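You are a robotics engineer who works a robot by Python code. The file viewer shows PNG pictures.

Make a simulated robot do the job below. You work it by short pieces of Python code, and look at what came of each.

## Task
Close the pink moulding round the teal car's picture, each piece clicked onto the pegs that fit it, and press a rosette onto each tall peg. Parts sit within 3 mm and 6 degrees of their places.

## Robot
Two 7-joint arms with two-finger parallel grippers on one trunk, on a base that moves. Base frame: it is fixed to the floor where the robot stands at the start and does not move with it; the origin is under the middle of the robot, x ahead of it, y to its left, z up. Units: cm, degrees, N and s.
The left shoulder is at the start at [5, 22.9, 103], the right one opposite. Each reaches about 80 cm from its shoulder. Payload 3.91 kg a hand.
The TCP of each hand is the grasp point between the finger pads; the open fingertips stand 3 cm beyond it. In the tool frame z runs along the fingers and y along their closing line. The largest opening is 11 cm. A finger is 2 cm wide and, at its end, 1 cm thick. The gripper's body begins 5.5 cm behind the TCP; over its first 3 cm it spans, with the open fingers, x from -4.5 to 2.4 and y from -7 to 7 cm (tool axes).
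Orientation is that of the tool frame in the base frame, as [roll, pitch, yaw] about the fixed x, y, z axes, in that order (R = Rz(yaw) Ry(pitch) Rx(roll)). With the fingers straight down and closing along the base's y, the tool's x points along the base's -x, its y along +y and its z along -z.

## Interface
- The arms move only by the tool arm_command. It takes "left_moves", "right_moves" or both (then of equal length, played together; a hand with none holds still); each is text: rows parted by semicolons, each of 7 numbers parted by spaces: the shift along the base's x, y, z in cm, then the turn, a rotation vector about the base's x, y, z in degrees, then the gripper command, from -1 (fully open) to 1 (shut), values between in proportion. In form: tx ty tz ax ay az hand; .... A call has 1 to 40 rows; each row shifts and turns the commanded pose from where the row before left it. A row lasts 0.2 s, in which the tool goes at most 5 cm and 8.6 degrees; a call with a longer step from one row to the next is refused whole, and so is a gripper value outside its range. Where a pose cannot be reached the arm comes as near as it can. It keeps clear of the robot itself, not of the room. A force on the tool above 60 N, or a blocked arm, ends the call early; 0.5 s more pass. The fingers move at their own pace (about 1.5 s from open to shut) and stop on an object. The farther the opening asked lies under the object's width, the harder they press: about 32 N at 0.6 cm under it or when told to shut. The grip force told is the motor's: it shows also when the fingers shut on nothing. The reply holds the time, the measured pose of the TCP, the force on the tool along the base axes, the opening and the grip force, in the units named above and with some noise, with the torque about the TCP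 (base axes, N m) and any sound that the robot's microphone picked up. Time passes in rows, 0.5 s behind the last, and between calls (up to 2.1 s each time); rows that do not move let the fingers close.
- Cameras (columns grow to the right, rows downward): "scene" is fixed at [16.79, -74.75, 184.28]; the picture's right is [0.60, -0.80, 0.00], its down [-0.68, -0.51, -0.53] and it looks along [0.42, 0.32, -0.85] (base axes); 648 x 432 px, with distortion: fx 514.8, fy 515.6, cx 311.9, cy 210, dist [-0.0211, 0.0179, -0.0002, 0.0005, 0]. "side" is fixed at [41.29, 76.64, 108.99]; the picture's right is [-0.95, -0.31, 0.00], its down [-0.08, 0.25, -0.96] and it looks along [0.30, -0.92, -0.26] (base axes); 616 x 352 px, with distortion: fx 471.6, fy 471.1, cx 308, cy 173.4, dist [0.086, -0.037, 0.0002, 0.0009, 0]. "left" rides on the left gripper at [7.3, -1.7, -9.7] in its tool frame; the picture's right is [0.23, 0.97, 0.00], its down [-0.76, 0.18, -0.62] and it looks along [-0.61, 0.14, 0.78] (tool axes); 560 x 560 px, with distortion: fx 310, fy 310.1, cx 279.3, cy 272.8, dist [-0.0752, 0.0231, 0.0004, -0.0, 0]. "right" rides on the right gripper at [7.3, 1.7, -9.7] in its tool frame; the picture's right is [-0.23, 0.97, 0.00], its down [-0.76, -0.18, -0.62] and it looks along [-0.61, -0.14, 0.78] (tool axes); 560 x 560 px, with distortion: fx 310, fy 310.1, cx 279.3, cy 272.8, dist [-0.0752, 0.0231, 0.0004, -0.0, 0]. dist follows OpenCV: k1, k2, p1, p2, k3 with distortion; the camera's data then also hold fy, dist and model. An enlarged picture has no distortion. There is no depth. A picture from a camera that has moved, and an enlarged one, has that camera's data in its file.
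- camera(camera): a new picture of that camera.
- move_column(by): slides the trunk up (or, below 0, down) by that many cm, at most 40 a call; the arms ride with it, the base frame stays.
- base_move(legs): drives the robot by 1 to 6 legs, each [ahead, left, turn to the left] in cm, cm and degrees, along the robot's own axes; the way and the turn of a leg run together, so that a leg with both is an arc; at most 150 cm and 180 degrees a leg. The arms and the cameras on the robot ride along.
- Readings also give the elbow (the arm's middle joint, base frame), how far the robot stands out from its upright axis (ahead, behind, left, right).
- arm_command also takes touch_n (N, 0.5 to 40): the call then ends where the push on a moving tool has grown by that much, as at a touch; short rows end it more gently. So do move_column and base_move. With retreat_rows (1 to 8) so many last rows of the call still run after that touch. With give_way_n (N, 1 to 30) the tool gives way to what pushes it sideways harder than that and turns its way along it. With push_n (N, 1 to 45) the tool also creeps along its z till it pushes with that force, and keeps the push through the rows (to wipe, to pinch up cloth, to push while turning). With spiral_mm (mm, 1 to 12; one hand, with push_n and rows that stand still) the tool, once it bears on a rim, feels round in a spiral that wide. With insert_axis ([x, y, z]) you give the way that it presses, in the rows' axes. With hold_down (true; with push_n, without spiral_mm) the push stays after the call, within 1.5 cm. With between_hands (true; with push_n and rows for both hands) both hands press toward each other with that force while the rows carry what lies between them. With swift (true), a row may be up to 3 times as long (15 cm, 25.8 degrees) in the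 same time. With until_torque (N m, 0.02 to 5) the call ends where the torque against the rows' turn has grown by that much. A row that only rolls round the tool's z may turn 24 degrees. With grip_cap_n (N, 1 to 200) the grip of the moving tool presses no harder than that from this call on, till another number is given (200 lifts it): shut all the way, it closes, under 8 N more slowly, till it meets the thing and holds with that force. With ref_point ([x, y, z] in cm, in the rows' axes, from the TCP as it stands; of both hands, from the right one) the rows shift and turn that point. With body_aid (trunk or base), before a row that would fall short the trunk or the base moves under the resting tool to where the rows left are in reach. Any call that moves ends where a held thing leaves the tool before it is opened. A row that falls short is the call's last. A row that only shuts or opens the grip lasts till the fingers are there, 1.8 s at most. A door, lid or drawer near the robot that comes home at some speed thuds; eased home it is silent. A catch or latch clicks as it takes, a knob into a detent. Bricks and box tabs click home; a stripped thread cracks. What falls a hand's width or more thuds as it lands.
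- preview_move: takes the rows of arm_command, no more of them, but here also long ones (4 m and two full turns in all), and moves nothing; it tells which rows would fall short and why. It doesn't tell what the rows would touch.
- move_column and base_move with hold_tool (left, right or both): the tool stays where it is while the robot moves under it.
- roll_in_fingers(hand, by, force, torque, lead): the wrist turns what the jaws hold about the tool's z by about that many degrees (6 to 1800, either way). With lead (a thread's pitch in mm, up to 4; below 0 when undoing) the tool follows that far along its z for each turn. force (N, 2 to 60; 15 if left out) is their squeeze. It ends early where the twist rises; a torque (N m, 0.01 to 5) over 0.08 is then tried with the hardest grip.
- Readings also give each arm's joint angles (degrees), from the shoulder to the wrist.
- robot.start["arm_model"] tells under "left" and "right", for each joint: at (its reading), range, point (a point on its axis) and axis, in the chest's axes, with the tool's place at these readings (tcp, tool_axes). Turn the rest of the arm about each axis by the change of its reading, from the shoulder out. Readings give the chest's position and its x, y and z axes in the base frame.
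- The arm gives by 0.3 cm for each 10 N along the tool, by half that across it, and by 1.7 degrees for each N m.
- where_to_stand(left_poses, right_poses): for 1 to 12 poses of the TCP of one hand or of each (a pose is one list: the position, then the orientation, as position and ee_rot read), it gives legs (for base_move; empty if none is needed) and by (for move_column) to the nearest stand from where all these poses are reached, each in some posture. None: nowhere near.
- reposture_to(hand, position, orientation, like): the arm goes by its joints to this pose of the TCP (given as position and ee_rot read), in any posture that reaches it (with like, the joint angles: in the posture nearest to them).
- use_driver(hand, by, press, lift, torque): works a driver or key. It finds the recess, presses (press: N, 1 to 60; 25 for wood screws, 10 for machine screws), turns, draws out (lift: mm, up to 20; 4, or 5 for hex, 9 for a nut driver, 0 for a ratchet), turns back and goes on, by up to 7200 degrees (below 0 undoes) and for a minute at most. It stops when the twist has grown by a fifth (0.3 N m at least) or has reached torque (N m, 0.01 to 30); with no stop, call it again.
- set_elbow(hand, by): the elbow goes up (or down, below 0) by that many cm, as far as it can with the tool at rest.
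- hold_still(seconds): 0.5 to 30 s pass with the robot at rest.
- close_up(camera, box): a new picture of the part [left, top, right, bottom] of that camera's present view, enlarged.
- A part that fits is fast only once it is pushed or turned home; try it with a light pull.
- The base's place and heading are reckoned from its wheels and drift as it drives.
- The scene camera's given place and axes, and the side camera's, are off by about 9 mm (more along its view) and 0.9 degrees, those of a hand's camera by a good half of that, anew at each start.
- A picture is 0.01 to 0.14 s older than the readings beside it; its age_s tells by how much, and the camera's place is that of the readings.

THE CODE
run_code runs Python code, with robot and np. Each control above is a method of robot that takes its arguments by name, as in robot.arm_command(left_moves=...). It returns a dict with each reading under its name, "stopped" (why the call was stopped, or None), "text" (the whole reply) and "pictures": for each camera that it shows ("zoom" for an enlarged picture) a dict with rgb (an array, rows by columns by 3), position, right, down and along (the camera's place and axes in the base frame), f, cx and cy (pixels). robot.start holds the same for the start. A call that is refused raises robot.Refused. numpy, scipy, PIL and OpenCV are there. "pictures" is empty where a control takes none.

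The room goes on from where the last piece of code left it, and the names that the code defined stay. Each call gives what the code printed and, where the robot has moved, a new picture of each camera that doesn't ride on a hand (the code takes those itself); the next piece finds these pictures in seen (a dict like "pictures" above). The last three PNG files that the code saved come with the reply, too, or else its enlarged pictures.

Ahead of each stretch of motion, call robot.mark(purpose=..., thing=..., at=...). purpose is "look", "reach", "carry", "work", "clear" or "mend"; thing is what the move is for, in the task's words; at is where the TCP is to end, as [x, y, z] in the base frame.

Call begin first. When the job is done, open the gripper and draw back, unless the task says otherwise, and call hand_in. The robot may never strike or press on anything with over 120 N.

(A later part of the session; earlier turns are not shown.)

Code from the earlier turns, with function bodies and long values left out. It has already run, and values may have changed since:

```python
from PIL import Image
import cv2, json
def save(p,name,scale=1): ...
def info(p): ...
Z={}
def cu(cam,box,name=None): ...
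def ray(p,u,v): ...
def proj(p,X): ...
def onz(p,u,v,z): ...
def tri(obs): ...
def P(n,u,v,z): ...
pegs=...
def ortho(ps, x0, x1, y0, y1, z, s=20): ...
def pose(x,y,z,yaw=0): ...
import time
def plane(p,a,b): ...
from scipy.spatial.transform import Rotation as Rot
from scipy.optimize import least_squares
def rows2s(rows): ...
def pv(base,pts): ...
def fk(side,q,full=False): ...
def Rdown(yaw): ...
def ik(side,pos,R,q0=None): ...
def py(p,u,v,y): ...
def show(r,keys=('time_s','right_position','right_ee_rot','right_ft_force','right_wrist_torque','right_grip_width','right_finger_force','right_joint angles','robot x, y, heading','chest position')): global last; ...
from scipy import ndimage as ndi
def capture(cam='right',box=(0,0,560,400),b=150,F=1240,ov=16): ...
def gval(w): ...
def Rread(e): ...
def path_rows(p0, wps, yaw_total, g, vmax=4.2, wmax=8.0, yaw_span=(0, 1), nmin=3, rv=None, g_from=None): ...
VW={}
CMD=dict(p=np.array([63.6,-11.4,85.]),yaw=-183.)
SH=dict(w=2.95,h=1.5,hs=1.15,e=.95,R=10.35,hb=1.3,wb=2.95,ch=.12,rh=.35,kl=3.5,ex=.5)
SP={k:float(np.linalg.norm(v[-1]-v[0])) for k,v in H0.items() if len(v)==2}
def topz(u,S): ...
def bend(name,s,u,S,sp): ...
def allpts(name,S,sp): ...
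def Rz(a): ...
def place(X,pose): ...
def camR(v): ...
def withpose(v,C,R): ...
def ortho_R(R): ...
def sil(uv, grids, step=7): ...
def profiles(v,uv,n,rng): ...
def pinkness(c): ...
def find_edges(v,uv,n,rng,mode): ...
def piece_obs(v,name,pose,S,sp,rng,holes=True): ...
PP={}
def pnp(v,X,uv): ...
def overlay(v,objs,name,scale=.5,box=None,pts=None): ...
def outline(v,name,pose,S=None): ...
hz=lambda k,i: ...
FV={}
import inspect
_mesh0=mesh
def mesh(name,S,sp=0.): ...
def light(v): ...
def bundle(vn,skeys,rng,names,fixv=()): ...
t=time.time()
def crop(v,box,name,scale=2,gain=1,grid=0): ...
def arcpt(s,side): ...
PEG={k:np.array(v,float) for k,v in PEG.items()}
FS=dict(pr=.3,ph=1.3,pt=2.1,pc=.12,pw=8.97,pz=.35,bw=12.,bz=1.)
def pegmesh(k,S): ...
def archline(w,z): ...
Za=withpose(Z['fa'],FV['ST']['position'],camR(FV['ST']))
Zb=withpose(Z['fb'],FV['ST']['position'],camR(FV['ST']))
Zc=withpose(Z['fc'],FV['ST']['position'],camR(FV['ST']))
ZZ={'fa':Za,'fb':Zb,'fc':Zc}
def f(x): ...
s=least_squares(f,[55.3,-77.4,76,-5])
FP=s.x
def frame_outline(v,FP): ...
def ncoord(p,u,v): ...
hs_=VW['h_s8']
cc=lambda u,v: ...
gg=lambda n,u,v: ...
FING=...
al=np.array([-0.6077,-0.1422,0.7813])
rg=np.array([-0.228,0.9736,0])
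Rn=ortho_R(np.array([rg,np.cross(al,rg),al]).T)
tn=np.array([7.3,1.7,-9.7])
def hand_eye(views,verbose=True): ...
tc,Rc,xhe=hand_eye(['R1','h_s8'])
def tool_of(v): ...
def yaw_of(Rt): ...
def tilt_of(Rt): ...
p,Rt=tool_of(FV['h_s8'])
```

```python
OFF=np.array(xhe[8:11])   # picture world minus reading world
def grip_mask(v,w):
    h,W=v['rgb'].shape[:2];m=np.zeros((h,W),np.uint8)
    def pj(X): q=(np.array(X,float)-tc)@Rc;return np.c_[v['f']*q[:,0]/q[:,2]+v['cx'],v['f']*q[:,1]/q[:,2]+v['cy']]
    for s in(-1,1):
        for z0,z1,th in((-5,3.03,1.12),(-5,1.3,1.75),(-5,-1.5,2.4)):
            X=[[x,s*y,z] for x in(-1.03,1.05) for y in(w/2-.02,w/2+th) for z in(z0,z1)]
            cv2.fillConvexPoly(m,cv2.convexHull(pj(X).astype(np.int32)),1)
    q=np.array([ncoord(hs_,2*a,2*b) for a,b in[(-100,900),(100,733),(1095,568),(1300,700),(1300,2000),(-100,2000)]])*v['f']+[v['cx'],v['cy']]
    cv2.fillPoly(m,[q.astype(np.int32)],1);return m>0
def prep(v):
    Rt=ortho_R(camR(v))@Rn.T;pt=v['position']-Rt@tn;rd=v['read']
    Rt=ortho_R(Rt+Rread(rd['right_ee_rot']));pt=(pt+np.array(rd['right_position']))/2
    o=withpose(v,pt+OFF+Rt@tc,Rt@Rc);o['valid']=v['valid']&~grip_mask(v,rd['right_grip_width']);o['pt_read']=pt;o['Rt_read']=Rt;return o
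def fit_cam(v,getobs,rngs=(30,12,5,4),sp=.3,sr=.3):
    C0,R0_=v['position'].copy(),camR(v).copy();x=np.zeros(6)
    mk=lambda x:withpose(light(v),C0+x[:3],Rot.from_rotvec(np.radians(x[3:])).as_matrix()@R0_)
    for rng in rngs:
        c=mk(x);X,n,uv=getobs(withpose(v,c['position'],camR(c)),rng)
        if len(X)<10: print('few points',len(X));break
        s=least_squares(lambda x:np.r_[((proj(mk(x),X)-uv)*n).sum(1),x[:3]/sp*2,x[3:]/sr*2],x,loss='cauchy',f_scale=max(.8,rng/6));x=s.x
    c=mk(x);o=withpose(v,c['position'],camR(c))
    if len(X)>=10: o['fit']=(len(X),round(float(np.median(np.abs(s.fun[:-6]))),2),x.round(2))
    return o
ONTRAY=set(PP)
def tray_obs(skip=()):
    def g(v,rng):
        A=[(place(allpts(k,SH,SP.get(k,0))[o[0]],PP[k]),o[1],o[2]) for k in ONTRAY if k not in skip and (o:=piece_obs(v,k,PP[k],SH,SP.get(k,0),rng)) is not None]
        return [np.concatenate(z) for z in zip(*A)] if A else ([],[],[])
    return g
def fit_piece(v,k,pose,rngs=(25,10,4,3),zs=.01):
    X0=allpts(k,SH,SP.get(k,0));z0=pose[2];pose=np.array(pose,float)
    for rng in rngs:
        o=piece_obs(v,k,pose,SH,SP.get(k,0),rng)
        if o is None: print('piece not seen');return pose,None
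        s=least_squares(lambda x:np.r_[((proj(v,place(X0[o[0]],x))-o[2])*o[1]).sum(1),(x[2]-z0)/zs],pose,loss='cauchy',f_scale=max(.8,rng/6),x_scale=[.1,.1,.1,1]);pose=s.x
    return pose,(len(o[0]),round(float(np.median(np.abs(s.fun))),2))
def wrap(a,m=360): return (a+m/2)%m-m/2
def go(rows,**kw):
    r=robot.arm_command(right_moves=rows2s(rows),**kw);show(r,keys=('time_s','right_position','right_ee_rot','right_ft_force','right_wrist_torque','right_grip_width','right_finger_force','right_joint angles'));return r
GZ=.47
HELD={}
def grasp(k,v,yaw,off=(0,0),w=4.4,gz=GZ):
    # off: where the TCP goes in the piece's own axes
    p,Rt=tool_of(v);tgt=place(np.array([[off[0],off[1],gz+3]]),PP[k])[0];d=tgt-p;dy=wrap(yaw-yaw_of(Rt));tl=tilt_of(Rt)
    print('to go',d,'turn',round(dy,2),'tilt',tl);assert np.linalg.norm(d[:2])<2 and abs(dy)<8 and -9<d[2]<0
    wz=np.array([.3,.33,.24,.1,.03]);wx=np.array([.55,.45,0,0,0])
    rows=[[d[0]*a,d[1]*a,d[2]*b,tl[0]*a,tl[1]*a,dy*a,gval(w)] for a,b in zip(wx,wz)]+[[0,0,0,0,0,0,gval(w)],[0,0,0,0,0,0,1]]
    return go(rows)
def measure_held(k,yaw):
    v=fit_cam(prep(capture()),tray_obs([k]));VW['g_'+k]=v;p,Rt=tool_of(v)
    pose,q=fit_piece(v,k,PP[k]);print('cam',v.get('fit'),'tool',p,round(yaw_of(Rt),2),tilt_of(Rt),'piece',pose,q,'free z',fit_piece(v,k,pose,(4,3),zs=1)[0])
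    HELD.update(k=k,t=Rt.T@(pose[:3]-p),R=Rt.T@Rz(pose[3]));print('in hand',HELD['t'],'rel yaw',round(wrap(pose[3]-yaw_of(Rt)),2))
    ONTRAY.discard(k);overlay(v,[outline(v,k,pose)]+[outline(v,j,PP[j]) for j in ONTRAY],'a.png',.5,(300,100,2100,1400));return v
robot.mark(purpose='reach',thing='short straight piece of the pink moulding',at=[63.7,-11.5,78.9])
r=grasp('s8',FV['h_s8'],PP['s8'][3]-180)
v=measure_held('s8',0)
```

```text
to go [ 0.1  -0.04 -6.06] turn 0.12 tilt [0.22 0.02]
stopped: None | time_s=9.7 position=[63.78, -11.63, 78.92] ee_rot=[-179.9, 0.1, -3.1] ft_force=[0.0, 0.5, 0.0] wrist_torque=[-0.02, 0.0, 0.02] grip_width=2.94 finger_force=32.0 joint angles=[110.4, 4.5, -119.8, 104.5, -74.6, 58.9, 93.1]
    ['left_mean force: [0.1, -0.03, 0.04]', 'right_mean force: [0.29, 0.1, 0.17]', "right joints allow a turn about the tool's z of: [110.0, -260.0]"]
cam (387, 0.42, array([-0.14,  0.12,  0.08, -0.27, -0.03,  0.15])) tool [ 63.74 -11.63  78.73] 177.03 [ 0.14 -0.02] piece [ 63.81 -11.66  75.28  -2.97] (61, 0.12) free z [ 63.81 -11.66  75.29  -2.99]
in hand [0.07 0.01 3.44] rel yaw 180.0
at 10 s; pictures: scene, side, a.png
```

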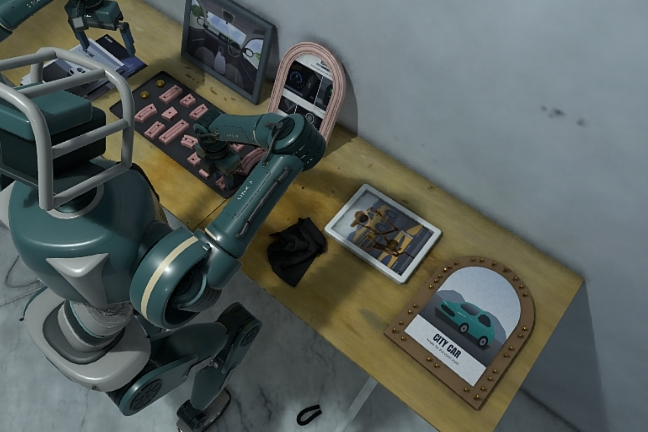

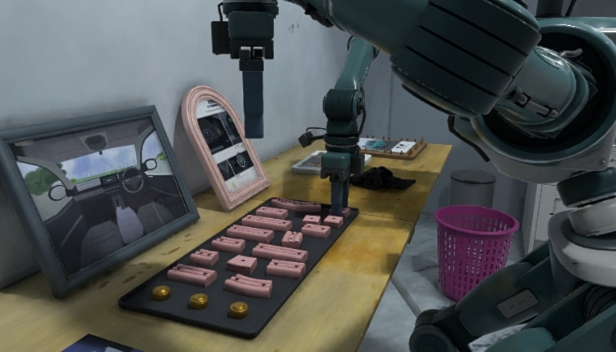

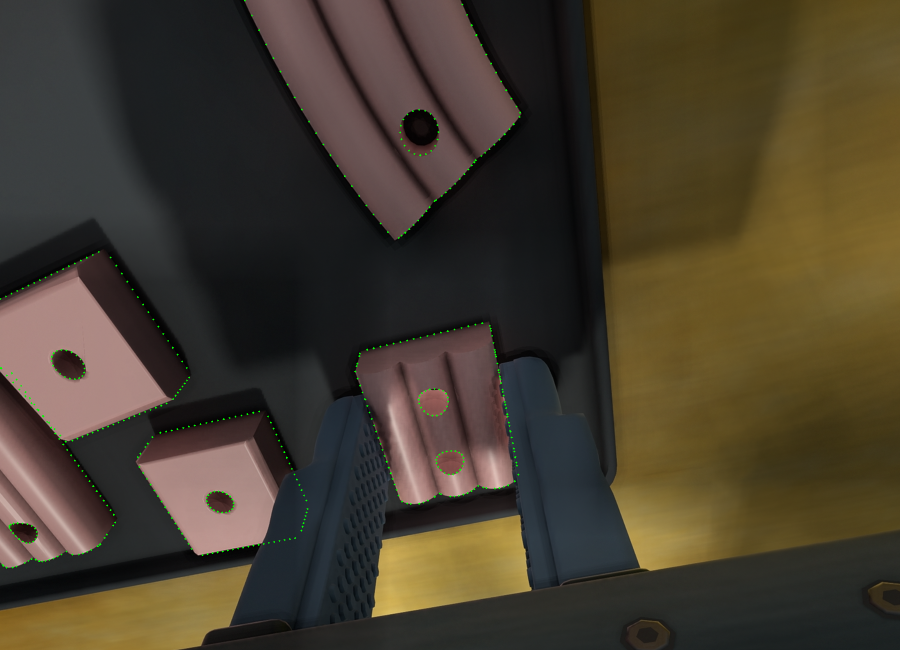

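```python
SLOT={'s5':('L1','L2'),'s2':('L3','L4'),'s8':('L5','L6'),'a1':('L7','L8'),'a4':('L9','L10'),'a2':('L11','L12'),'key':('TK',),'a5':('R10','R9'),'a3':('R8','R7'),'s4':('R5','R6'),'s1':('R3','R4'),'s7':('R1','R2'),'s3':('B3','B4'),'s6':('B1','B2'),'c1':('TBL',),'c2':('TBR',)}
def slot_local(k):
    a=np.array([PEG[j] for j in SLOT[k]]);d=a[-1]-a[0]
    return np.array([*a.mean(0),0,np.degrees(np.arctan2(d[1],d[0])) if len(a)==2 else(-90 if k=='key' else 0)])
def slot(k): s=slot_local(k);return np.r_[place(s[None,:3],FP)[0],s[3]+FP[3]]
FP[2]=76.15
def j7_yaw():  # the hand's heading, unwrapped
    return CMD['yaw']+wrap(yaw_of(Rread(last['right_ee_rot']))-CMD['yaw'])
def travel(p0,yaw0,p1,yaw1,g,zc=88.5,via=None,span=(.08,.92),pre=(),**kw):
    wps=[[p0[0],p0[1],max(zc,p0[2])]]+(via or [])+[[p1[0],p1[1],max(zc,p1[2])],list(p1)]
    rows=path_rows(np.array(p0),wps,yaw1-yaw0,g,yaw_span=span)
    rows=list(pre)+rows
    pvw=robot.preview_move(right_moves=rows2s(rows))['text']
    if 'every row' not in pvw: print(pvw);raise RuntimeError('not in reach')
    r=go(rows,**kw);CMD['yaw']=yaw1;return r
def tool_for(pose,yaw):
    return pose[:3]-Rdown(yaw)@HELD['t']
p,Rt=tool_of(v);sl=slot('s8');yaw=sl[3]-180;tp=tool_for(sl,yaw);print(sl,tp)
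robot.mark(purpose='carry',thing='short straight piece of the pink moulding',at=list(np.round(tp-OFF,1)))
r=travel(p,-183+wrap(yaw_of(Rt)+183),tp+[0,0,2.9],yaw,1)
v=prep(capture());VW['p_s8']=v
overlay(v,frame_outline(v,FP),'a.png',.5)
```

```text
[ 73.17 -69.26  76.15  -5.01] [ 73.11 -69.25  79.59]
stopped: None | time_s=14.0 position=[72.94, -69.28, 82.72] ee_rot=[-179.7, -0.2, -5.1] ft_force=[-0.3, 0.0, 0.0] wrist_torque=[0.05, -0.01, -0.01] grip_width=2.93 finger_force=32.5 joint angles=[113.5, 70.6, -125.5, 70.7, -78.1, 80.0, 1.4]
    ["right joints allow a turn about the tool's z of: [170.0, -170.0]"]
at 14 s; pictures: scene, side, a.png
```

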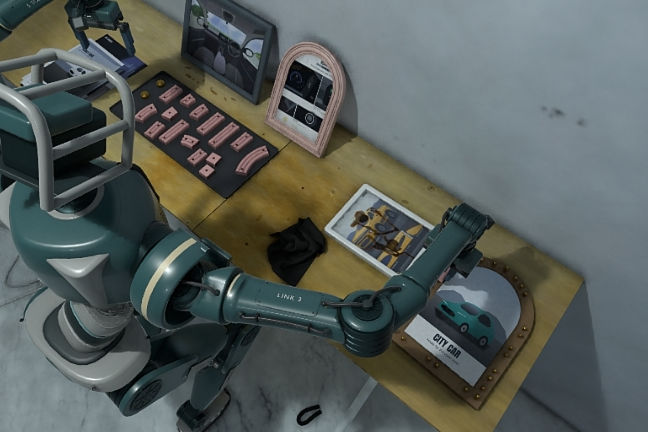

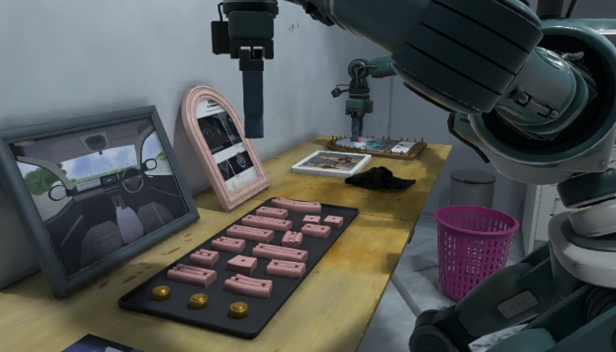

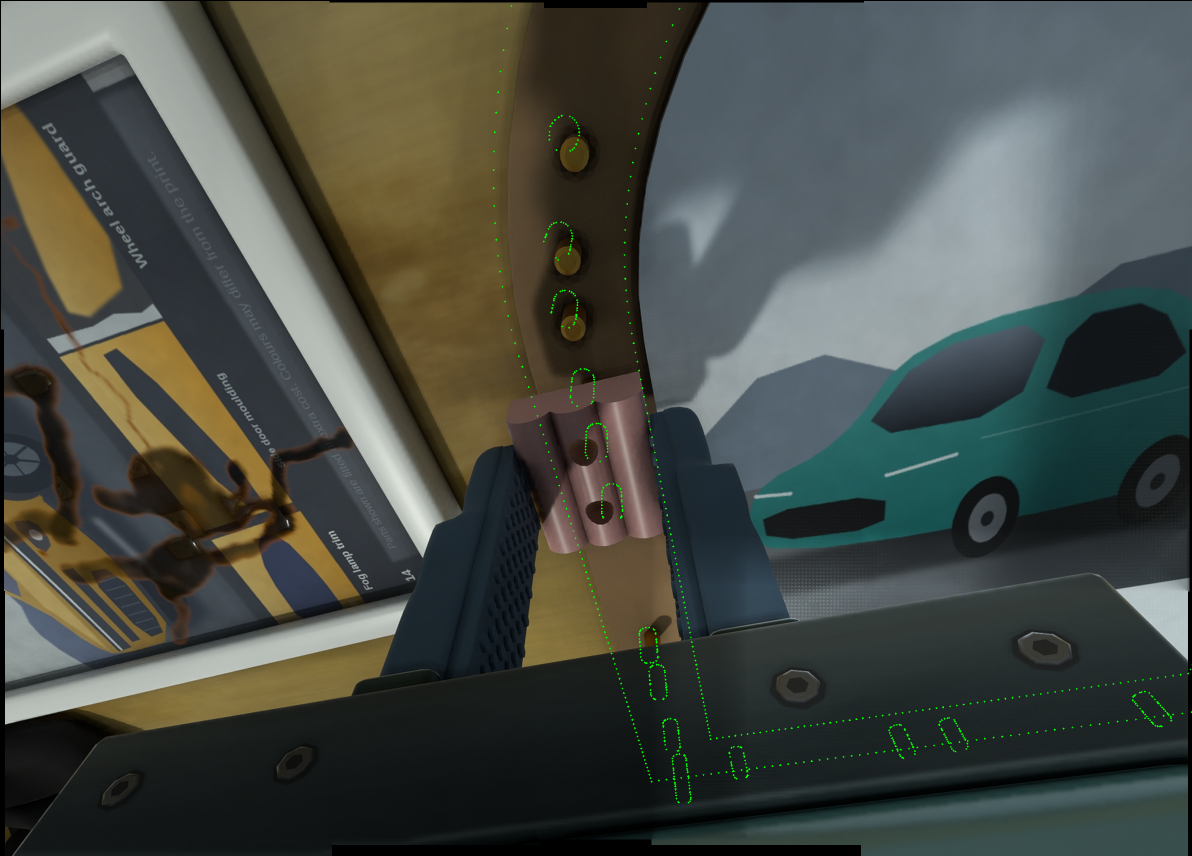

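```python
crop(v,(950,200,1450,1350),'a.png',1,2)
crop(FV['SF'],(380,50,760,300),'b.png',3,1.6)
crop(FV['DF'],(480,90,800,270),'c.png',3.5,1.5)
```

```text
at 14 s; pictures: a.png, b.png, c.png
```

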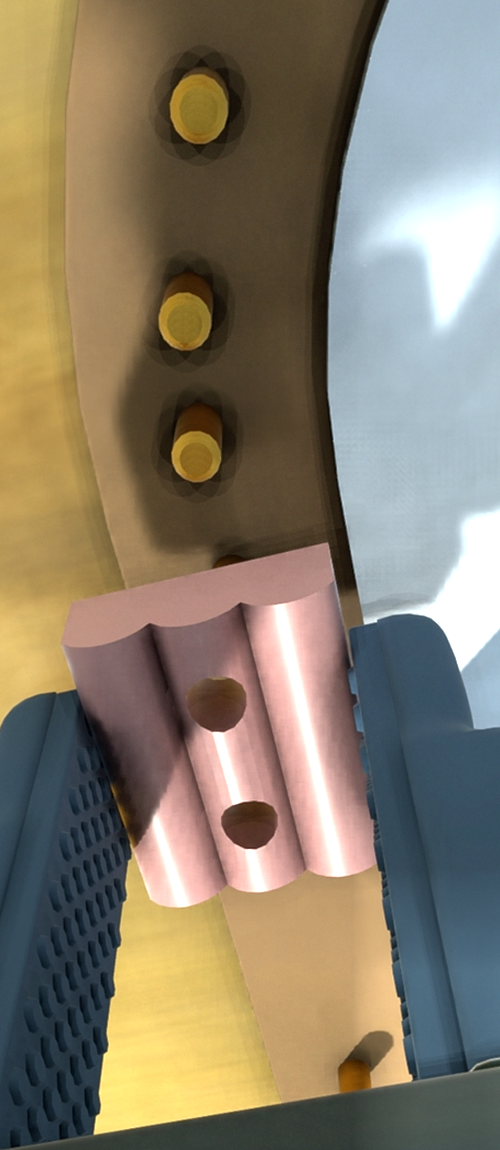

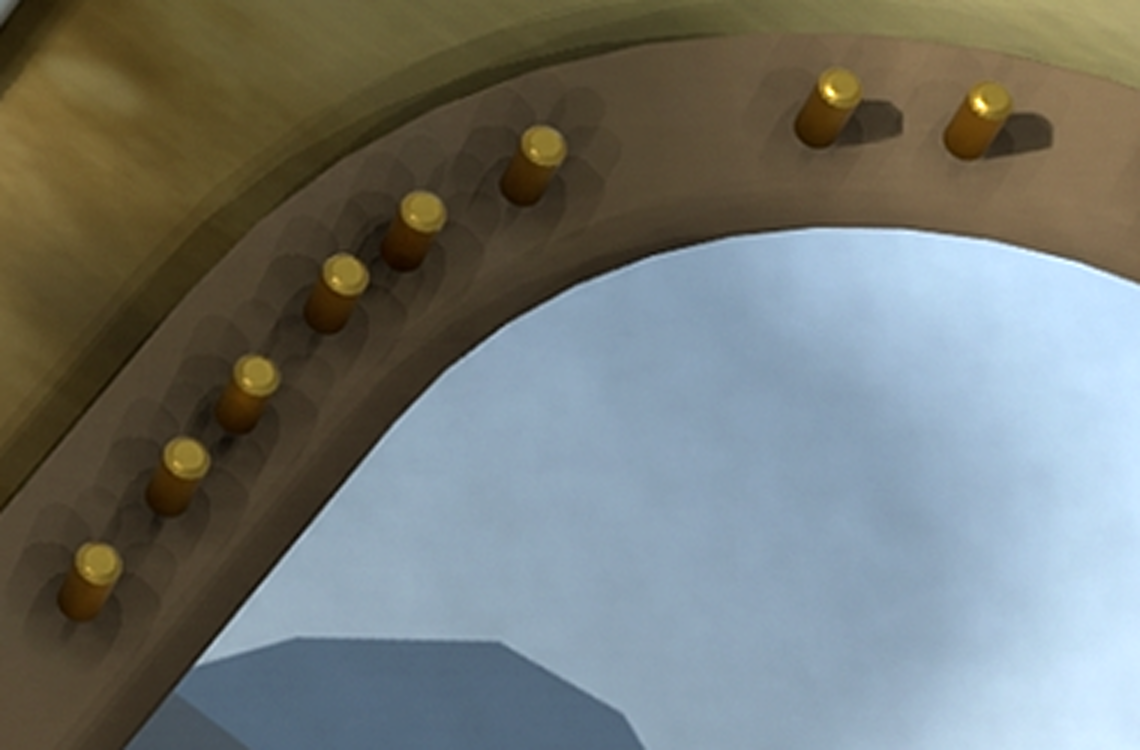

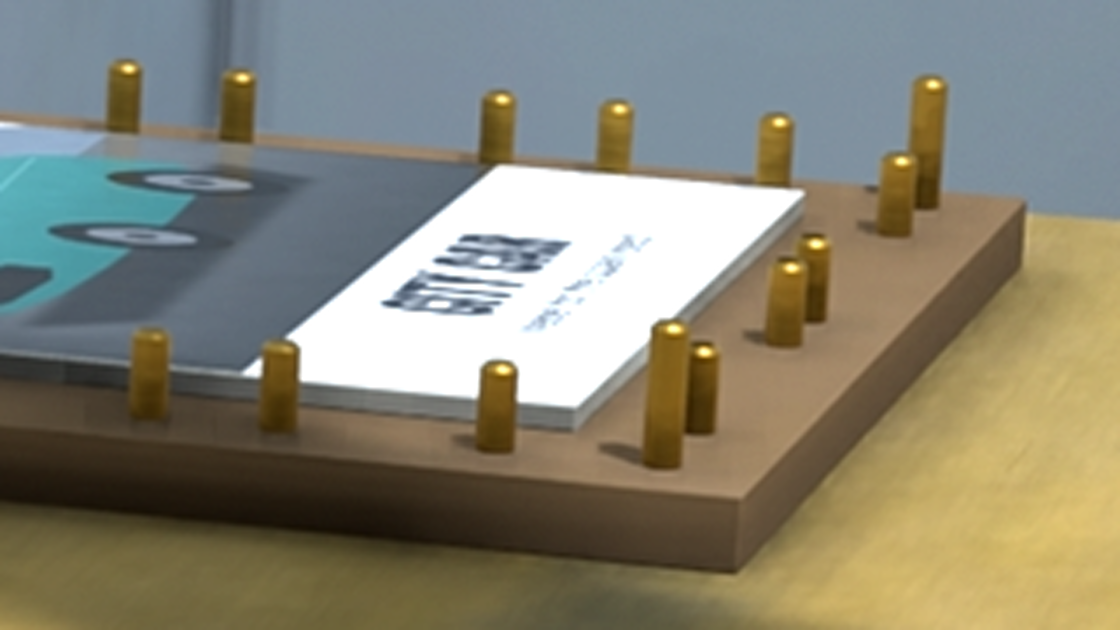

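```python
def lin_edges(v,uv,n,rng,cvec,thr,rel=False):
    # strongest step of colour.cvec rising along n
    if len(uv)==0: return np.zeros(0),np.zeros(0,bool),None,None
    t,c,val=profiles(v,uv,n,rng);ar=np.arange(len(uv));cvec=np.broadcast_to(np.asarray(cvec,float),(len(uv),3))
    s=(c*cvec[:,None]).sum(2);g=ndi.gaussian_filter1d(s,2.4,axis=1,order=1)*2
    sc=g*(np.abs(t)<=rng)*np.exp(-.5*(t/(1.5*rng))**2);i=np.clip(sc.argmax(1),1,len(t)-2);a,b,d=g[ar,i-1],g[ar,i],g[ar,i+1]
    ok=val&(b>thr)&(np.abs(t[i])<rng-.4)
    cin=c[ar,np.clip(i-9,0,len(t)-1)];cout=c[ar,np.clip(i+9,0,len(t)-1)]
    return t[i]+.5*np.clip((a-d)/(2*(a-2*b+d)-1e-9),-1,1),ok,cin,cout
def img_normal(v,X,m):
    tg=np.cross([0,0,1.],m);a=proj(v,X);d=proj(v,X+.02*tg)-a;n=np.c_[d[:,1],-d[:,0]];n/=np.linalg.norm(n,axis=1,keepdims=True)
    return a,n*np.sign(((proj(v,X+.02*m)-a)*n).sum(1))[:,None]
def inview(v,X):
    h,w=v['rgb'].shape[:2];uv=proj(v,X);return ((X-v['position'])@v['along']>4)&(uv[:,0]>0)&(uv[:,0]<w)&(uv[:,1]>0)&(uv[:,1]<h)
_a=archline(9,0);_t=np.roll(_a,-1,0)-np.roll(_a,1,0);ARCHN=np.c_[-_t[:,1],_t[:,0],0*_t[:,0]];ARCHN/=np.linalg.norm(ARCHN,axis=1,keepdims=True)
PLACED={};TEX=None
def frame_pts(S):
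    d={k:pegmesh(k,S).reshape(-1,3) for k in PEG};d['pic']=np.r_[archline(S['pw'],S['pz']),archline(S['pw'],0)];d['board']=archline(S['bw'],0)
    if TEX is not None: d['tex']=np.c_[TEX[0]+(S['pz']-TEX[3])*TEX[4],np.full(len(TEX[0]),S['pz'])]
    return d
def frame_obs_d(v,rng,FPv=None):
    FPv=FP if FPv is None else FPv;D=frame_pts(FS);out={};Rf=Rz(FPv[3]);covered={j for k in PLACED for j in SLOT.get(k,())}
    for k in PEG:
        if k in covered: continue
        X=place(D[k],FPv)
        if not inview(v,X[::40]).any() or ((X-v['position'])@v['along']).min()<4: continue
        uv=proj(v,X);ids,n,_=sil(uv,[np.arange(len(X)).reshape(17,32)],5)
        d,ok,ci,co=lin_edges(v,uv[ids],n,min(rng,22),[-1,0,1.75],2.)
        if len(ids)==0: continue
        ok&=(ci[:,0]>2.2*ci[:,2])&(co[:,0]>1.15*co[:,2])&(co[:,0]<2.3*co[:,2])
        if ok.sum()>3: out[k]=(ids[ok],n[ok],(uv[ids]+d[:,None]*n)[ok])
    m=ARCHN@Rf.T;N=len(m);X=place(D['pic'],FPv);face=((v['position']-X[:N])*m).sum(1)>0;ids=np.arange(N)+N*face
    sel=inview(v,X[ids])&((~face)|(((v['position']-X[:N])*m).sum(1)<1e9));ids=ids[sel]
    if len(ids):
        uv,n=img_normal(v,X[ids],m[sel]);d,ok,ci,co=lin_edges(v,uv,n,rng,[.6,0,-1],2.)
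        ok&=(ci[:,2]>.9*ci[:,0])&(co[:,0]>1.2*co[:,2])&(pinkness(co)<.14)&(co[:,1]>1.12*co[:,2]);out['pic']=(ids[ok],n[ok],(uv+d[:,None]*n)[ok])
    X=place(D['board'],FPv);sel=inview(v,X)&(((v['position']-X)*m).sum(1)<0);ids=np.where(sel)[0]
    if len(ids):
        uv,n=img_normal(v,X[ids],m[sel]);d,ok,ci,co=lin_edges(v,uv,n,rng,[-.3,1,-.9],1.)
        ok&=(ci[:,0]>1.3*ci[:,2])&(ci[:,1]>1.12*ci[:,2])&(co[:,1]>1.5*co[:,2]);out['board']=(ids[ok],n[ok],(uv+d[:,None]*n)[ok])
    if TEX is not None:
        X=place(D['tex'],FPv);ids=np.where(inview(v,X))[0]
        if len(ids):
            uv,n=img_normal(v,X[ids],TEX[1][ids]@Rf.T);d,ok,ci,co=lin_edges(v,uv,n,rng,TEX[2][ids],1.5)
            dc=co-ci;ok&=((dc*TEX[2][ids]).sum(1)>.8*np.linalg.norm(dc,axis=1))&(pinkness(ci)<.03)&(pinkness(co)<.03);out['tex']=(ids[ok],n[ok],(uv+d[:,None]*n)[ok])
    return {k:o for k,o in out.items() if len(o[0])}
def frame_obs(v,rng):
    D=frame_pts(FS);A=[(place(D[k][o[0]],FP),o[1],o[2]) for k,o in frame_obs_d(v,rng).items()]
    return [np.concatenate(z) for z in zip(*A)] if A else ([],[],[])
def held_pose(v):
    p,Rt=tool_of(v);R=Rt@HELD['R'];return np.r_[p+Rt@HELD['t'],np.degrees(np.arctan2(R[1,0],R[0,0]))]
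def mask_piece(v,k,pose,pad=3):
    V,_=mesh(k,SH,SP.get(k,0));X=place(V.reshape(-1,3),pose)
    if ((X-v['position'])@v['along']).min()<3: return np.zeros(v['valid'].shape,bool)
    q=proj(v,X).reshape(V.shape[0],-1,2);m=np.zeros(v['valid'].shape,np.uint8)
    for i in range(0,len(q)-1,3): cv2.fillConvexPoly(m,cv2.convexHull(q[i:i+4].reshape(-1,2).astype(np.int32)),1)
    return cv2.dilate(m,np.ones((2*pad+1,2*pad+1),np.uint8))>0
FS.update(pr=.28,ph=1.35,pt=2.2,pc=.1,pw=8.9,pz=.3)
def fbundle(vn,skeys,rng,fixv=(),freeFP=True):
    global FP
    obs={(a,k):o for a in vn for k,o in frame_obs_d(FV[a],rng).items()};fv=[a for a in vn if a not in fixv]
    def unpack(x):
        vs={a:light(FV[a]) for a in vn};i=0
        for a in fv: vs[a]=withpose(vs[a],FV[a]['position']+x[i:i+3],Rot.from_rotvec(x[i+3:i+6]/50).as_matrix()@ortho_R(camR(FV[a])));i+=6
        fp=FP+x[i:i+4]*freeFP;i+=4;S=dict(FS)
        for k in skeys: S[k]=FS[k]+x[i];i+=1
        return vs,fp,S
    def f(x,det=False):
        vs,fp,S=unpack(x);D=frame_pts(S)
        res={ak:((proj(vs[ak[0]],place(D[ak[1]][o[0]],fp))-o[2])*o[1]).sum(1) for ak,o in obs.items()}
        if det: return res
        pr=[np.r_[(vs[a]['position']-PRI[a]['position'])/PRI[a]['sp'],np.degrees(Rot.from_matrix(camR(vs[a])@ortho_R(camR(PRI[a])).T).as_rotvec())/PRI[a]['sr']] for a in fv]
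        return np.r_[np.concatenate(list(res.values())),np.concatenate(pr) if pr else [],x*.05]
    s=least_squares(f,np.zeros(6*len(fv)+4+len(skeys)),loss='soft_l1',f_scale=.6,max_nfev=15);res=f(s.x,True);vs,FP,S=unpack(s.x);FS.update(S)
    for a in fv: FV[a]=withpose(FV[a],vs[a]['position'],camR(vs[a]))
    o={}
    for (a,k),r_ in res.items(): o.setdefault((a,k if k in('pic','board','tex') else 'peg'),[]).append(r_)
    print({k:(len(np.concatenate(z)),round(float(np.median(np.concatenate(z))),2),round(float(np.median(np.abs(np.concatenate(z)))),2)) for k,z in o.items()})
PRI={a:dict(light(FV[a]),sp=.4,sr=.2) for a in('SF','DF')}
FP=np.array([55.62,-78.26,75.7,-5.01])
for rng in(6,3): fbundle(['SF'],[],rng,fixv=['SF'])
print(FP)
def pegtop(k,fp=None): return place(np.array([[*PEG[k],FS['ph']]]),FP if fp is None else fp)[0]
v=VW['p_s8'];v['valid0']=v['valid'].copy();v['valid']=v['valid0']&~mask_piece(v,'s8',held_pose(v))
PRI['p_s8']=dict(light(v),sp=.3,sr=.15)
X=np.array([pegtop('L9'),pegtop('L8'),pegtop('L7'),place(np.array([[*PEG['L3'],.3]]),FP)[0]]);uv=np.array([[1149,309],[1135,521],[1146,656],[1303,1275.]])
s=least_squares(lambda x:np.r_[(proj(withpose(light(v),v['position']+x,camR(v)),X)-uv).ravel(),x],np.zeros(3));print(s.x,s.fun)
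FV['p_s8']=withpose(v,v['position']+s.x,camR(v))
FV['DF']=dict(FV['DF']);FV['DF']['position']=FV['DF']['position']+[0,0,-.42]
for rng in(12,6,4): fbundle(['SF','DF','p_s8'],['pr','ph','pt','pw','pz','bw'],rng)
print(FP,{k:round(float(x),3) for k,x in FS.items()})
for a in PRI: print(a,FV[a]['position']-PRI[a]['position'],np.degrees(Rot.from_matrix(camR(FV[a])@ortho_R(camR(PRI[a])).T).as_rotvec()))
overlay(FV['p_s8'],frame_outline(FV['p_s8'],FP),'a.png',1,(900,0,1500,1350),pts=frame_obs(FV['p_s8'],4)[2])
overlay(FV['DF'],[],'b.png',2,(160,80,800,270),pts=frame_obs(FV['DF'],4)[2])
```

```text
{('SF', 'peg'): (514, 0.13, 0.36), ('SF', 'pic'): (317, 0.89, 0.89), ('SF', 'board'): (226, -0.15, 0.33)}
{('SF', 'peg'): (521, 0.21, 0.33), ('SF', 'pic'): (258, 0.91, 0.91), ('SF', 'board'): (224, -0.05, 0.22)}
[ 55.57 -78.27  75.83  -5.  ]
[0.33 0.1  0.1 ] [-0.81  0.47 -0.48 -0.24  0.16 -0.22  1.98 -0.12  0.33  0.1   0.1 ]
{('SF', 'peg'): (515, 0.18, 0.43), ('SF', 'pic'): (319, -0.18, 0.36), ('SF', 'board'): (226, 0.04, 0.19), ('DF', 'peg'): (109, -0.52, 1.59), ('DF', 'pic'): (134, 0.48, 0.5), ('DF', 'board'): (9, 1.89, 2.67), ('p_s8', 'peg'): (48, -0.43, 1.0), ('p_s8', 'pic'): (26, 0.04, 0.61), ('p_s8', 'board'): (40, -0.23, 0.41)}
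{('SF', 'peg'): (518, 0.05, 0.41), ('SF', 'pic'): (319, -0.11, 0.31), ('SF', 'board'): (225, -0.02, 0.2), ('DF', 'peg'): (76, 0.03, 0.8), ('DF', 'pic'): (138, 0.43, 0.47), ('DF', 'board'): (7, -0.14, 1.59), ('p_s8', 'peg'): (36, -0.1, 0.72), ('p_s8', 'pic'): (34, -0.07, 0.75), ('p_s8', 'board'): (40, -0.07, 0.34)}
{('SF', 'peg'): (508, 0.09, 0.42), ('SF', 'pic'): (319, -0.11, 0.3), ('SF', 'board'): (225, -0.0, 0.2), ('DF', 'peg'): (55, 0.05, 0.74), ('DF', 'pic'): (138, 0.43, 0.54), ('DF', 'board'): (7, 0.18, 0.85), ('p_s8', 'peg'): (37, -0.36, 0.69), ('p_s8', 'pic'): (34, -0.08, 0.75), ('p_s8', 'board'): (40, -0.06, 0.27)}
[ 55.23 -78.44  76.56  -4.91] {'pr': 0.284, 'ph': 1.153, 'pt': 2.004, 'pc': 0.1, 'pw': 8.817, 'pz': 0.416, 'bw': 11.962, 'bz': 1.0}
SF [-1.26 -0.26 -0.07] [ 0.01 -0.52  0.09]
DF [ 0.3   1.47 -2.19] [-0.95 -0.31 -0.34]
p_s8 [ 0.03 -0.03  0.55] [0.08 0.23 0.33]
at 14 s; pictures: a.png, b.png
```

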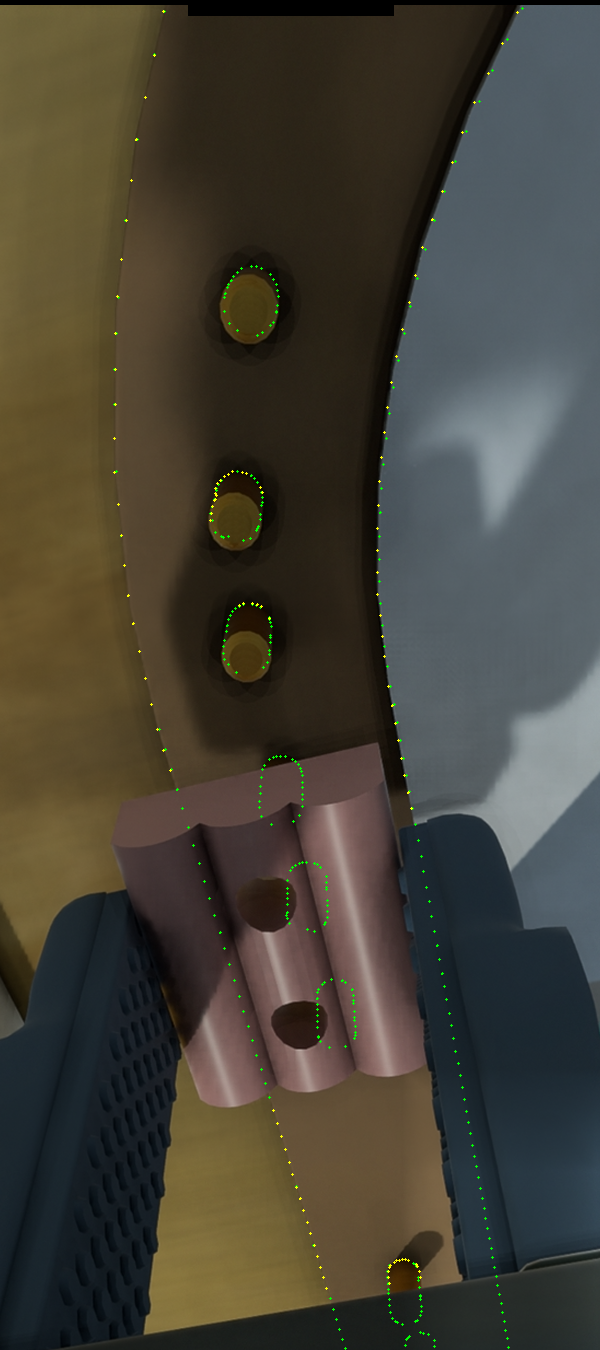

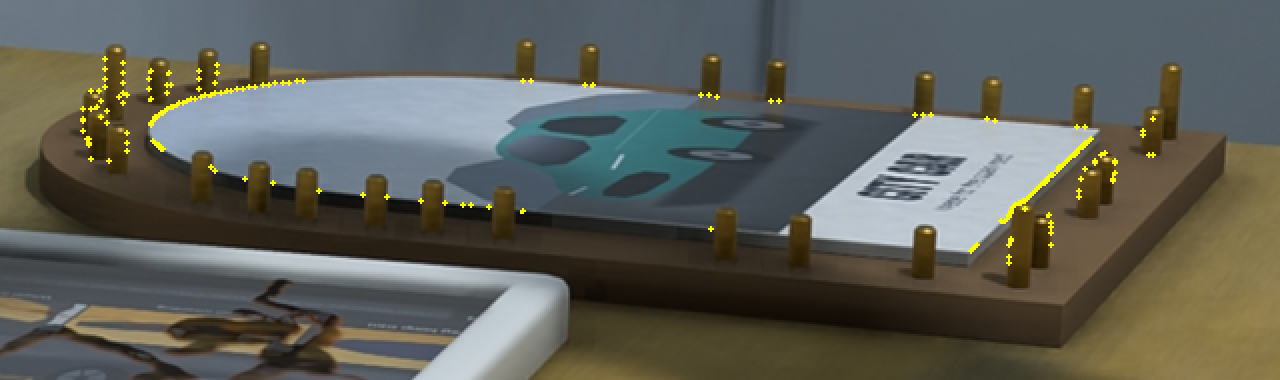

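```python
im=VW['p_s8']['rgb']
for nme,(u,w_) in dict(top9=(1149,309),side8=(1137,482),top8=(1135,521),side7=(1150,615),ao=(1112,521),board=(1200,420),lit=(1260,1200),L3=(1303,1278),pink=(1200,950),table=(960,400)).items(): print(nme,im[w_-2:w_+3,u-2:u+3].reshape(-1,3).mean(0))
im=VW['SF']['rgb']
for nme,(u,w_) in dict(top=(560,98),side=(555,111),board=(600,100)).items(): print(nme,im[w_-1:w_+2,u-1:u+2].reshape(-1,3).mean(0))
src=inspect.getsource(frame_obs_d) if 0 else None
def frame_obs_d(v,rng,FPv=None):
    FPv=FP if FPv is None else FPv;D=frame_pts(FS);out={};Rf=Rz(FPv[3]);covered={j for k in PLACED for j in SLOT.get(k,())}
    for k in PEG:
        if k in covered: continue
        X=place(D[k],FPv)
        if not inview(v,X[::40]).any() or ((X-v['position'])@v['along']).min()<4: continue
        uv=proj(v,X);ids,n,_=sil(uv,[np.arange(len(X)).reshape(17,32)],5)
        if len(ids)==0: continue
        d,ok,ci,co=lin_edges(v,uv[ids],n,min(rng,22),[-1,0,1.75],1.5)
        ok&=(ci[:,0]>2.2*ci[:,2])&(co[:,0]>1.1*co[:,2])&(co[:,0]<1.9*co[:,2]+14)&(pinkness(co)<.16)
        if ok.sum()>3: out[k]=(ids[ok],n[ok],(uv[ids]+d[:,None]*n)[ok])
    m=ARCHN@Rf.T;N=len(m);X=place(D['pic'],FPv);face=((v['position']-X[:N])*m).sum(1)>0;ids=np.arange(N)+N*face
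    sel=inview(v,X[ids]);ids=ids[sel];fc=face[sel]
    if len(ids):
        # top edge of the print by brightness (its side is dark or hidden)
        ids=ids%N;uv,n=img_normal(v,X[ids],m[sel]);d,ok,ci,co=lin_edges(v,uv,n,rng,[.2,0,-1],3.)
        ok&=(ci[:,2]>.9*ci[:,0])&(ci[:,2]>45)&(co[:,2]<.7*ci[:,2])&(pinkness(co)<.16);out['pic']=(ids[ok],n[ok],(uv+d[:,None]*n)[ok])
    X=place(D['board'],FPv);sel=inview(v,X)&(((v['position']-X)*m).sum(1)<0);ids=np.where(sel)[0]
    if len(ids):
        uv,n=img_normal(v,X[ids],m[sel]);d,ok,ci,co=lin_edges(v,uv,n,rng,[-.3,1,-.9],1.)
        ok&=(ci[:,0]>1.3*ci[:,2])&(ci[:,1]>1.12*ci[:,2])&(co[:,1]>1.5*co[:,2]);out['board']=(ids[ok],n[ok],(uv+d[:,None]*n)[ok])
    if TEX is not None:
        X=place(D['tex'],FPv);ids=np.where(inview(v,X))[0]
        if len(ids):
            uv,n=img_normal(v,X[ids],TEX[1][ids]@Rf.T);d,ok,ci,co=lin_edges(v,uv,n,rng,TEX[2][ids],1.5)
            dc=co-ci;ok&=((dc*TEX[2][ids]).sum(1)>.8*np.linalg.norm(dc,axis=1))&(pinkness(ci)<.03)&(pinkness(co)<.03);out['tex']=(ids[ok],n[ok],(uv+d[:,None]*n)[ok])
    return {k:o for k,o in out.items() if len(o[0])}
FS.update(pr=.28,ph=1.3,pt=2.13,pc=.1,pw=8.85,pz=.3,bw=12.)
FV['SF']=withpose(VW['SF'],PRI['SF']['position'],camR(PRI['SF']));FP=np.array([55.57,-78.27,75.83,-5.])
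for rng in(4,3): fbundle(['SF'],['pw','bw','pr'],rng)
print(FP,FS)
v=VW['p_s8'];X=np.array([pegtop('L9'),pegtop('L8'),pegtop('L7'),place(np.array([[*PEG['L3'],.3]]),FP)[0]]);uv=np.array([[1149,309],[1135,521],[1146,656],[1303,1275.]])
s=least_squares(lambda x:np.r_[(proj(withpose(light(v),v['position']+x,camR(v)),X)-uv).ravel(),x],np.zeros(3))
FV['p_s8']=withpose(v,v['position']+s.x,camR(v))
for rng in(8,4): fbundle(['p_s8'],[],rng,freeFP=False)
overlay(FV['p_s8'],frame_outline(FV['p_s8'],FP),'a.png',1,(900,0,1500,1350),pts=frame_obs(FV['p_s8'],4)[2])
overlay(FV['SF'],[],'b.png',1,pts=frame_obs(FV['SF'],3)[2])
for a in ('SF','p_s8'): print(a,FV[a]['position']-PRI[a]['position'],np.degrees(Rot.from_matrix(camR(FV[a])@ortho_R(camR(PRI[a])).T).as_rotvec()))
```

```text
top9 [70.16 57.28 19.32]
side8 [30.76 16.84  3.04]
top8 [70.2  55.92 18.28]
side7 [34.   17.4   1.92]
ao [89.48 69.84 25.64]
board [40.64 33.6  23.32]
lit [99.12 79.8  53.6 ]
L3 [65.52 38.48  3.16]
pink [105.44  78.12  75.4 ]
table [94.28 78.2  40.04]
top [87.44 74.22 28.89]
side [34.78 20.89  2.67]
board [54.   46.   32.33]
{('SF', 'peg'): (520, -0.02, 0.29), ('SF', 'pic'): (319, -0.01, 0.28), ('SF', 'board'): (224, -0.11, 0.26)}
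{('SF', 'peg'): (521, -0.01, 0.27), ('SF', 'pic'): (319, -0.01, 0.28), ('SF', 'board'): (224, -0.1, 0.26)}
[ 55.85 -78.23  76.19  -5.  ] {'pr': np.float64(0.2765188510103516), 'ph': 1.3, 'pt': 2.13, 'pc': 0.1, 'pw': np.float64(8.848635228152196), 'pz': 0.3, 'bw': np.float64(11.975540537328706), 'bz': 1.0}
{('p_s8', 'peg'): (118, 0.03, 1.13), ('p_s8', 'pic'): (35, 0.71, 0.71), ('p_s8', 'board'): (40, -0.24, 0.43)}
{('p_s8', 'peg'): (120, -0.04, 1.0), ('p_s8', 'pic'): (33, 0.57, 0.61), ('p_s8', 'board'): (40, -0.21, 0.54)}
SF [0. 0. 0.] [ 0.02 -0.18  0.  ]
p_s8 [ 0.7  -0.01  0.17] [0.56 0.31 0.19]
at 14 s; pictures: a.png, b.png
```

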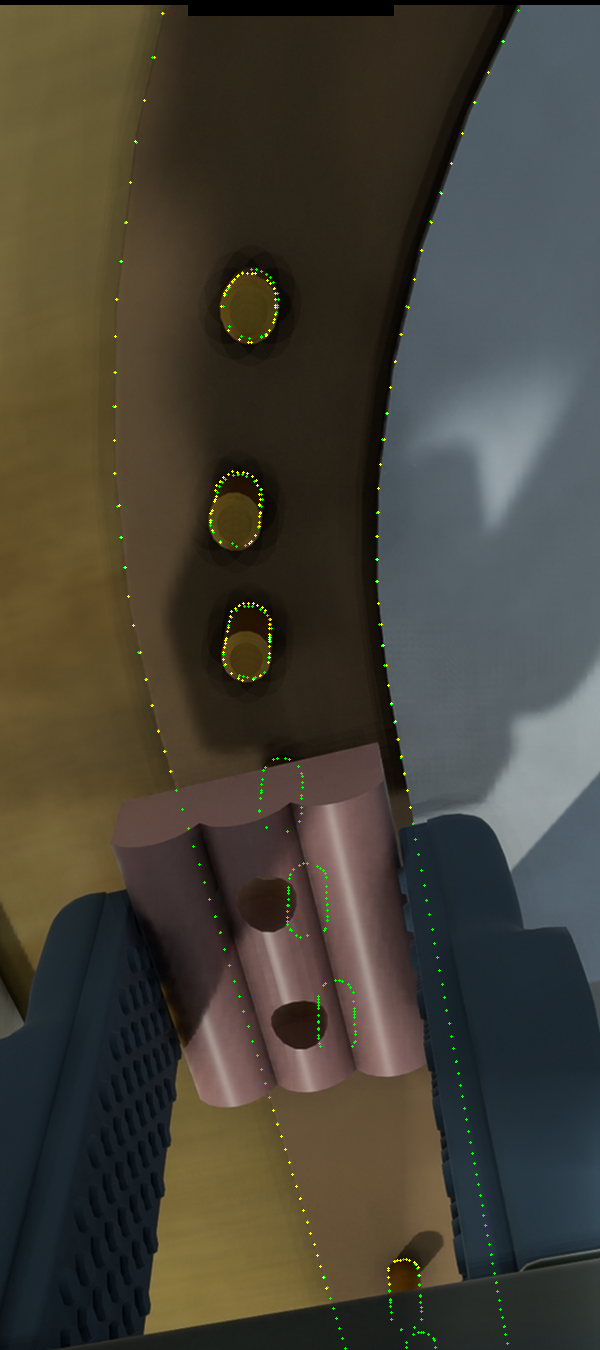

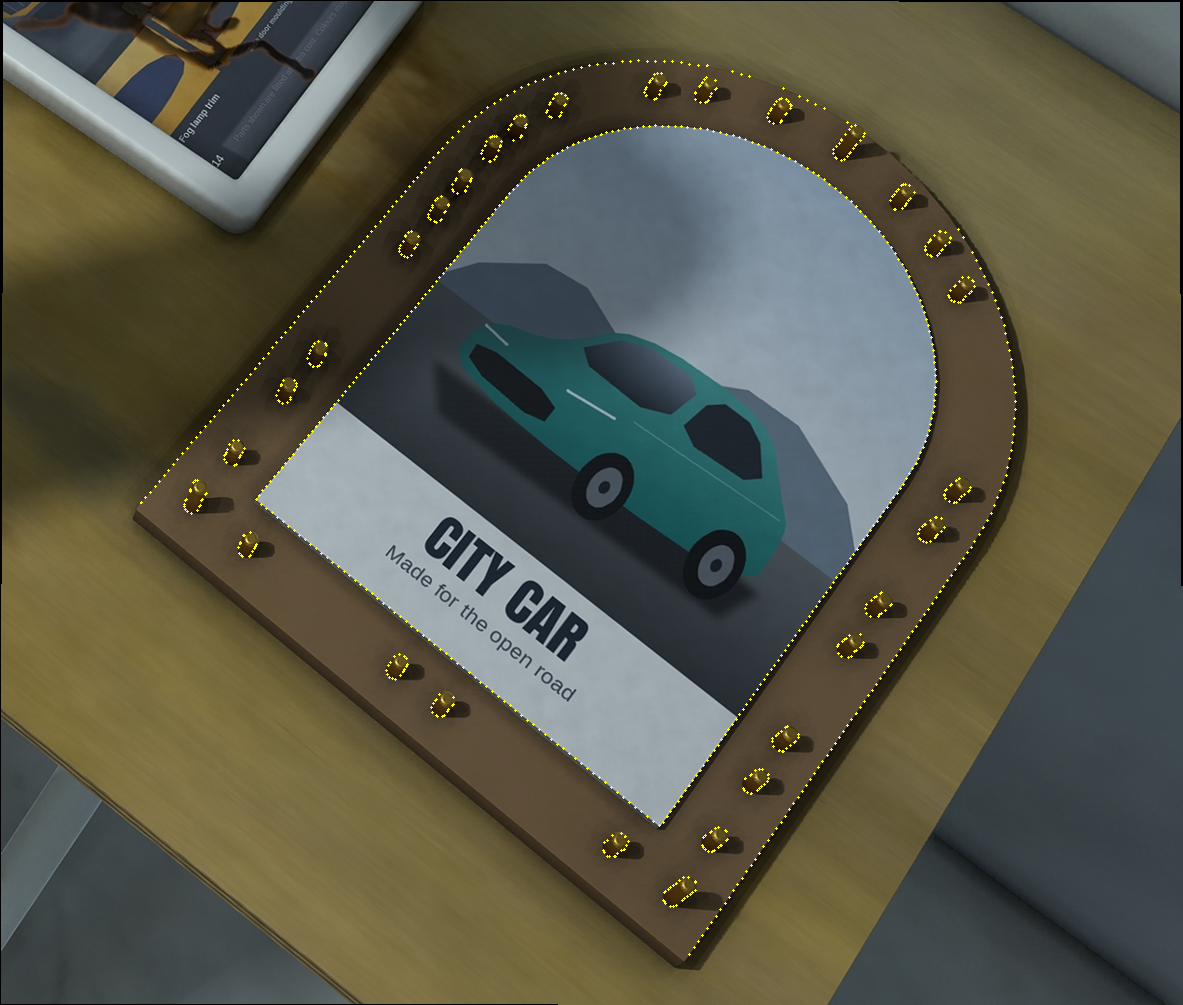

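```python
def frame_ortho(v,s=30,z=None):
    xs=np.arange(0,29,1/s);ys=np.arange(-10,10,1/s);xx,yy=np.meshgrid(xs,ys,indexing='ij')
    uv=proj(v,place(np.c_[xx.ravel(),yy.ravel(),np.full(xx.size,FS['pz'] if z is None else z)],FP)).astype(np.float32)
    return cv2.remap(v['rgb'],uv[:,0].reshape(xx.shape),uv[:,1].reshape(xx.shape),cv2.INTER_CUBIC),xs,ys
def build_tex(v):
    o,xs,ys=frame_ortho(v);of=cv2.GaussianBlur(o.astype(np.float32),(0,0),1.1)
    g0=np.gradient(of,axis=0);g1=np.gradient(of,axis=1)
    J=[ndi.gaussian_filter(a.sum(2),1.6) for a in(g0*g0,g0*g1,g1*g1)];mag=np.sqrt((g0**2+g1**2).sum(2))
    coh=np.sqrt((J[0]-J[2])**2+4*J[1]**2)/(J[0]+J[2]+1e-6);ang=.5*np.arctan2(2*J[1],J[0]-J[2])
    I,Jx=np.meshgrid(np.arange(len(xs)),np.arange(len(ys)),indexing='ij');c,s_=np.cos(ang),np.sin(ang)
    nm=(mag>=ndi.map_coordinates(mag,[I+c,Jx+s_],order=1))&(mag>=ndi.map_coordinates(mag,[I-c,Jx-s_],order=1))
    X=xs[I];Y=ys[Jx];ins=(X>2.1)&(np.abs(Y)<8.4)&((X<18.5)|((X-18.5)**2+Y**2<8.4**2))
    sel=np.argwhere(nm&ins&(mag>4)&(coh>.93));sel=sel[np.argsort(-mag[sel[:,0],sel[:,1]])];seen_=set();keep=[]
    for i,j in sel:
        if (i//6,j//6) not in seen_: seen_.add((i//6,j//6));keep.append((i,j))
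    i,j=np.array(keep).T;m=np.c_[c[i,j],s_[i,j],0*i];P2=np.c_[xs[i],ys[j]]
    smp=lambda d:np.stack([ndi.map_coordinates(of[...,k],[i+d*m[:,0],j+d*m[:,1]],order=1) for k in range(3)],1)
    dc=smp(3)-smp(-3);dc2=smp(5.5)-smp(-5.5);ok=(np.linalg.norm(dc,axis=1)>18)&(np.linalg.norm(dc-dc2,axis=1)<.35*np.linalg.norm(dc,axis=1))
    P2,m,dc=P2[ok],m[ok],dc[ok];cv=dc/np.linalg.norm(dc,axis=1,keepdims=True)
    Xw=place(np.c_[P2,np.full(len(P2),FS['pz'])],FP);uv,n=img_normal(v,Xw,m@Rz(FP[3]).T);d,ok,_,_=lin_edges(v,uv,n,2.5,cv,1.5)
    q=uv+d[:,None]*n;Xn=(onz(v,q[:,0],q[:,1],FP[2]+FS['pz'])-FP[:3])@Rz(FP[3]);rr=ray(v,q[:,0],q[:,1])@Rz(FP[3])
    return (Xn[ok,:2],m[ok],cv[ok],FS['pz'],(rr[:,:2]/rr[:,2:])[ok])
TEX=build_tex(FV['SF']);print(len(TEX[0]))
for rng in(10,5,3): fbundle(['p_s8'],[],rng,freeFP=False)
def report(v,k):
    hp=held_pose(v);sl=slot(k);p,Rt=tool_of(v);print('tool',p,round(yaw_of(Rt),2),'tilt',tilt_of(Rt),'| piece',hp,'| to slot',sl[:3]-hp[:3],round(wrap(sl[3]-hp[3],90 if k[0]=='c' else 180 if k[0]=='s' else 360),2))
report(FV['p_s8'],'s8')
for rng in(3,3): fbundle(['SF','p_s8'],['pw','bw','pz','pr'],rng)
print(FP,{k:round(float(x),3) for k,x in FS.items()})
report(FV['p_s8'],'s8')
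for a in ('SF','p_s8'): print(a,FV[a]['position']-PRI[a]['position'],np.degrees(Rot.from_matrix(camR(FV[a])@ortho_R(camR(PRI[a])).T).as_rotvec()))
v=dict(FV['p_s8']);v['valid']=v['valid0']
print(fit_piece(v,'s8',held_pose(v),(6,3)),fit_piece(v,'s8',held_pose(v),(6,3),zs=1))
overlay(FV['p_s8'],[outline(v,'s8',held_pose(v))],'a.png',.7,(900,100,2384,1350),pts=frame_obs(FV['p_s8'],3)[2])
```

```text
796
{('p_s8', 'peg'): (116, -0.58, 1.63), ('p_s8', 'pic'): (28, 0.49, 0.69), ('p_s8', 'board'): (40, 0.93, 0.93), ('p_s8', 'tex'): (418, 0.09, 0.28)}
{('p_s8', 'peg'): (106, 0.35, 1.47), ('p_s8', 'pic'): (34, 0.65, 0.71), ('p_s8', 'board'): (40, 0.79, 0.79), ('p_s8', 'tex'): (426, 0.06, 0.24)}
{('p_s8', 'peg'): (100, 0.07, 1.3), ('p_s8', 'pic'): (34, 0.58, 0.69), ('p_s8', 'board'): (40, 0.82, 0.82), ('p_s8', 'tex'): (427, 0.05, 0.22)}
tool [ 73.72 -69.21  82.61] 175.07 tilt [-0.13  0.02] | piece [ 73.79 -69.21  79.17  -4.93] | to slot [-0.38 -0.01 -2.98] -0.07
{('SF', 'peg'): (516, -0.05, 0.29), ('SF', 'pic'): (319, -0.12, 0.18), ('SF', 'board'): (223, -0.16, 0.31), ('SF', 'tex'): (794, -0.05, 0.05), ('p_s8', 'peg'): (96, 0.02, 0.71), ('p_s8', 'pic'): (34, 0.23, 0.36), ('p_s8', 'board'): (40, -0.18, 0.75), ('p_s8', 'tex'): (427, -0.01, 0.16)}
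{('SF', 'peg'): (521, 0.01, 0.26), ('SF', 'pic'): (319, -0.11, 0.19), ('SF', 'board'): (223, -0.12, 0.28), ('SF', 'tex'): (794, -0.06, 0.06), ('p_s8', 'peg'): (111, -0.04, 0.59), ('p_s8', 'pic'): (34, 0.36, 0.43), ('p_s8', 'board'): (40, -0.32, 0.86), ('p_s8', 'tex'): (426, 0.0, 0.15)}
[ 55.35 -78.32  76.05  -5.03] {'pr': 0.277, 'ph': 1.3, 'pt': 2.13, 'pc': 0.1, 'pw': 8.839, 'pz': 0.369, 'bw': 11.973, 'bz': 1.0}
tool [ 73.2  -69.31  82.56] 174.98 tilt [-0.19  0.05] | piece [ 73.27 -69.32  79.12  -5.02] | to slot [-0.36 -0.01 -3.07] -0.01
SF [-0.46 -0.07 -0.15] [ 0.02 -0.16 -0.03]
p_s8 [0.16 0.04 0.08] [-0.04  0.14  0.01]
(array([ 73.27, -69.32,  79.12,  -5.17]), (34, 0.43)) (array([ 73.28, -69.33,  79.14,  -5.15]), (34, 0.39))
at 14 s; pictures: a.png
```

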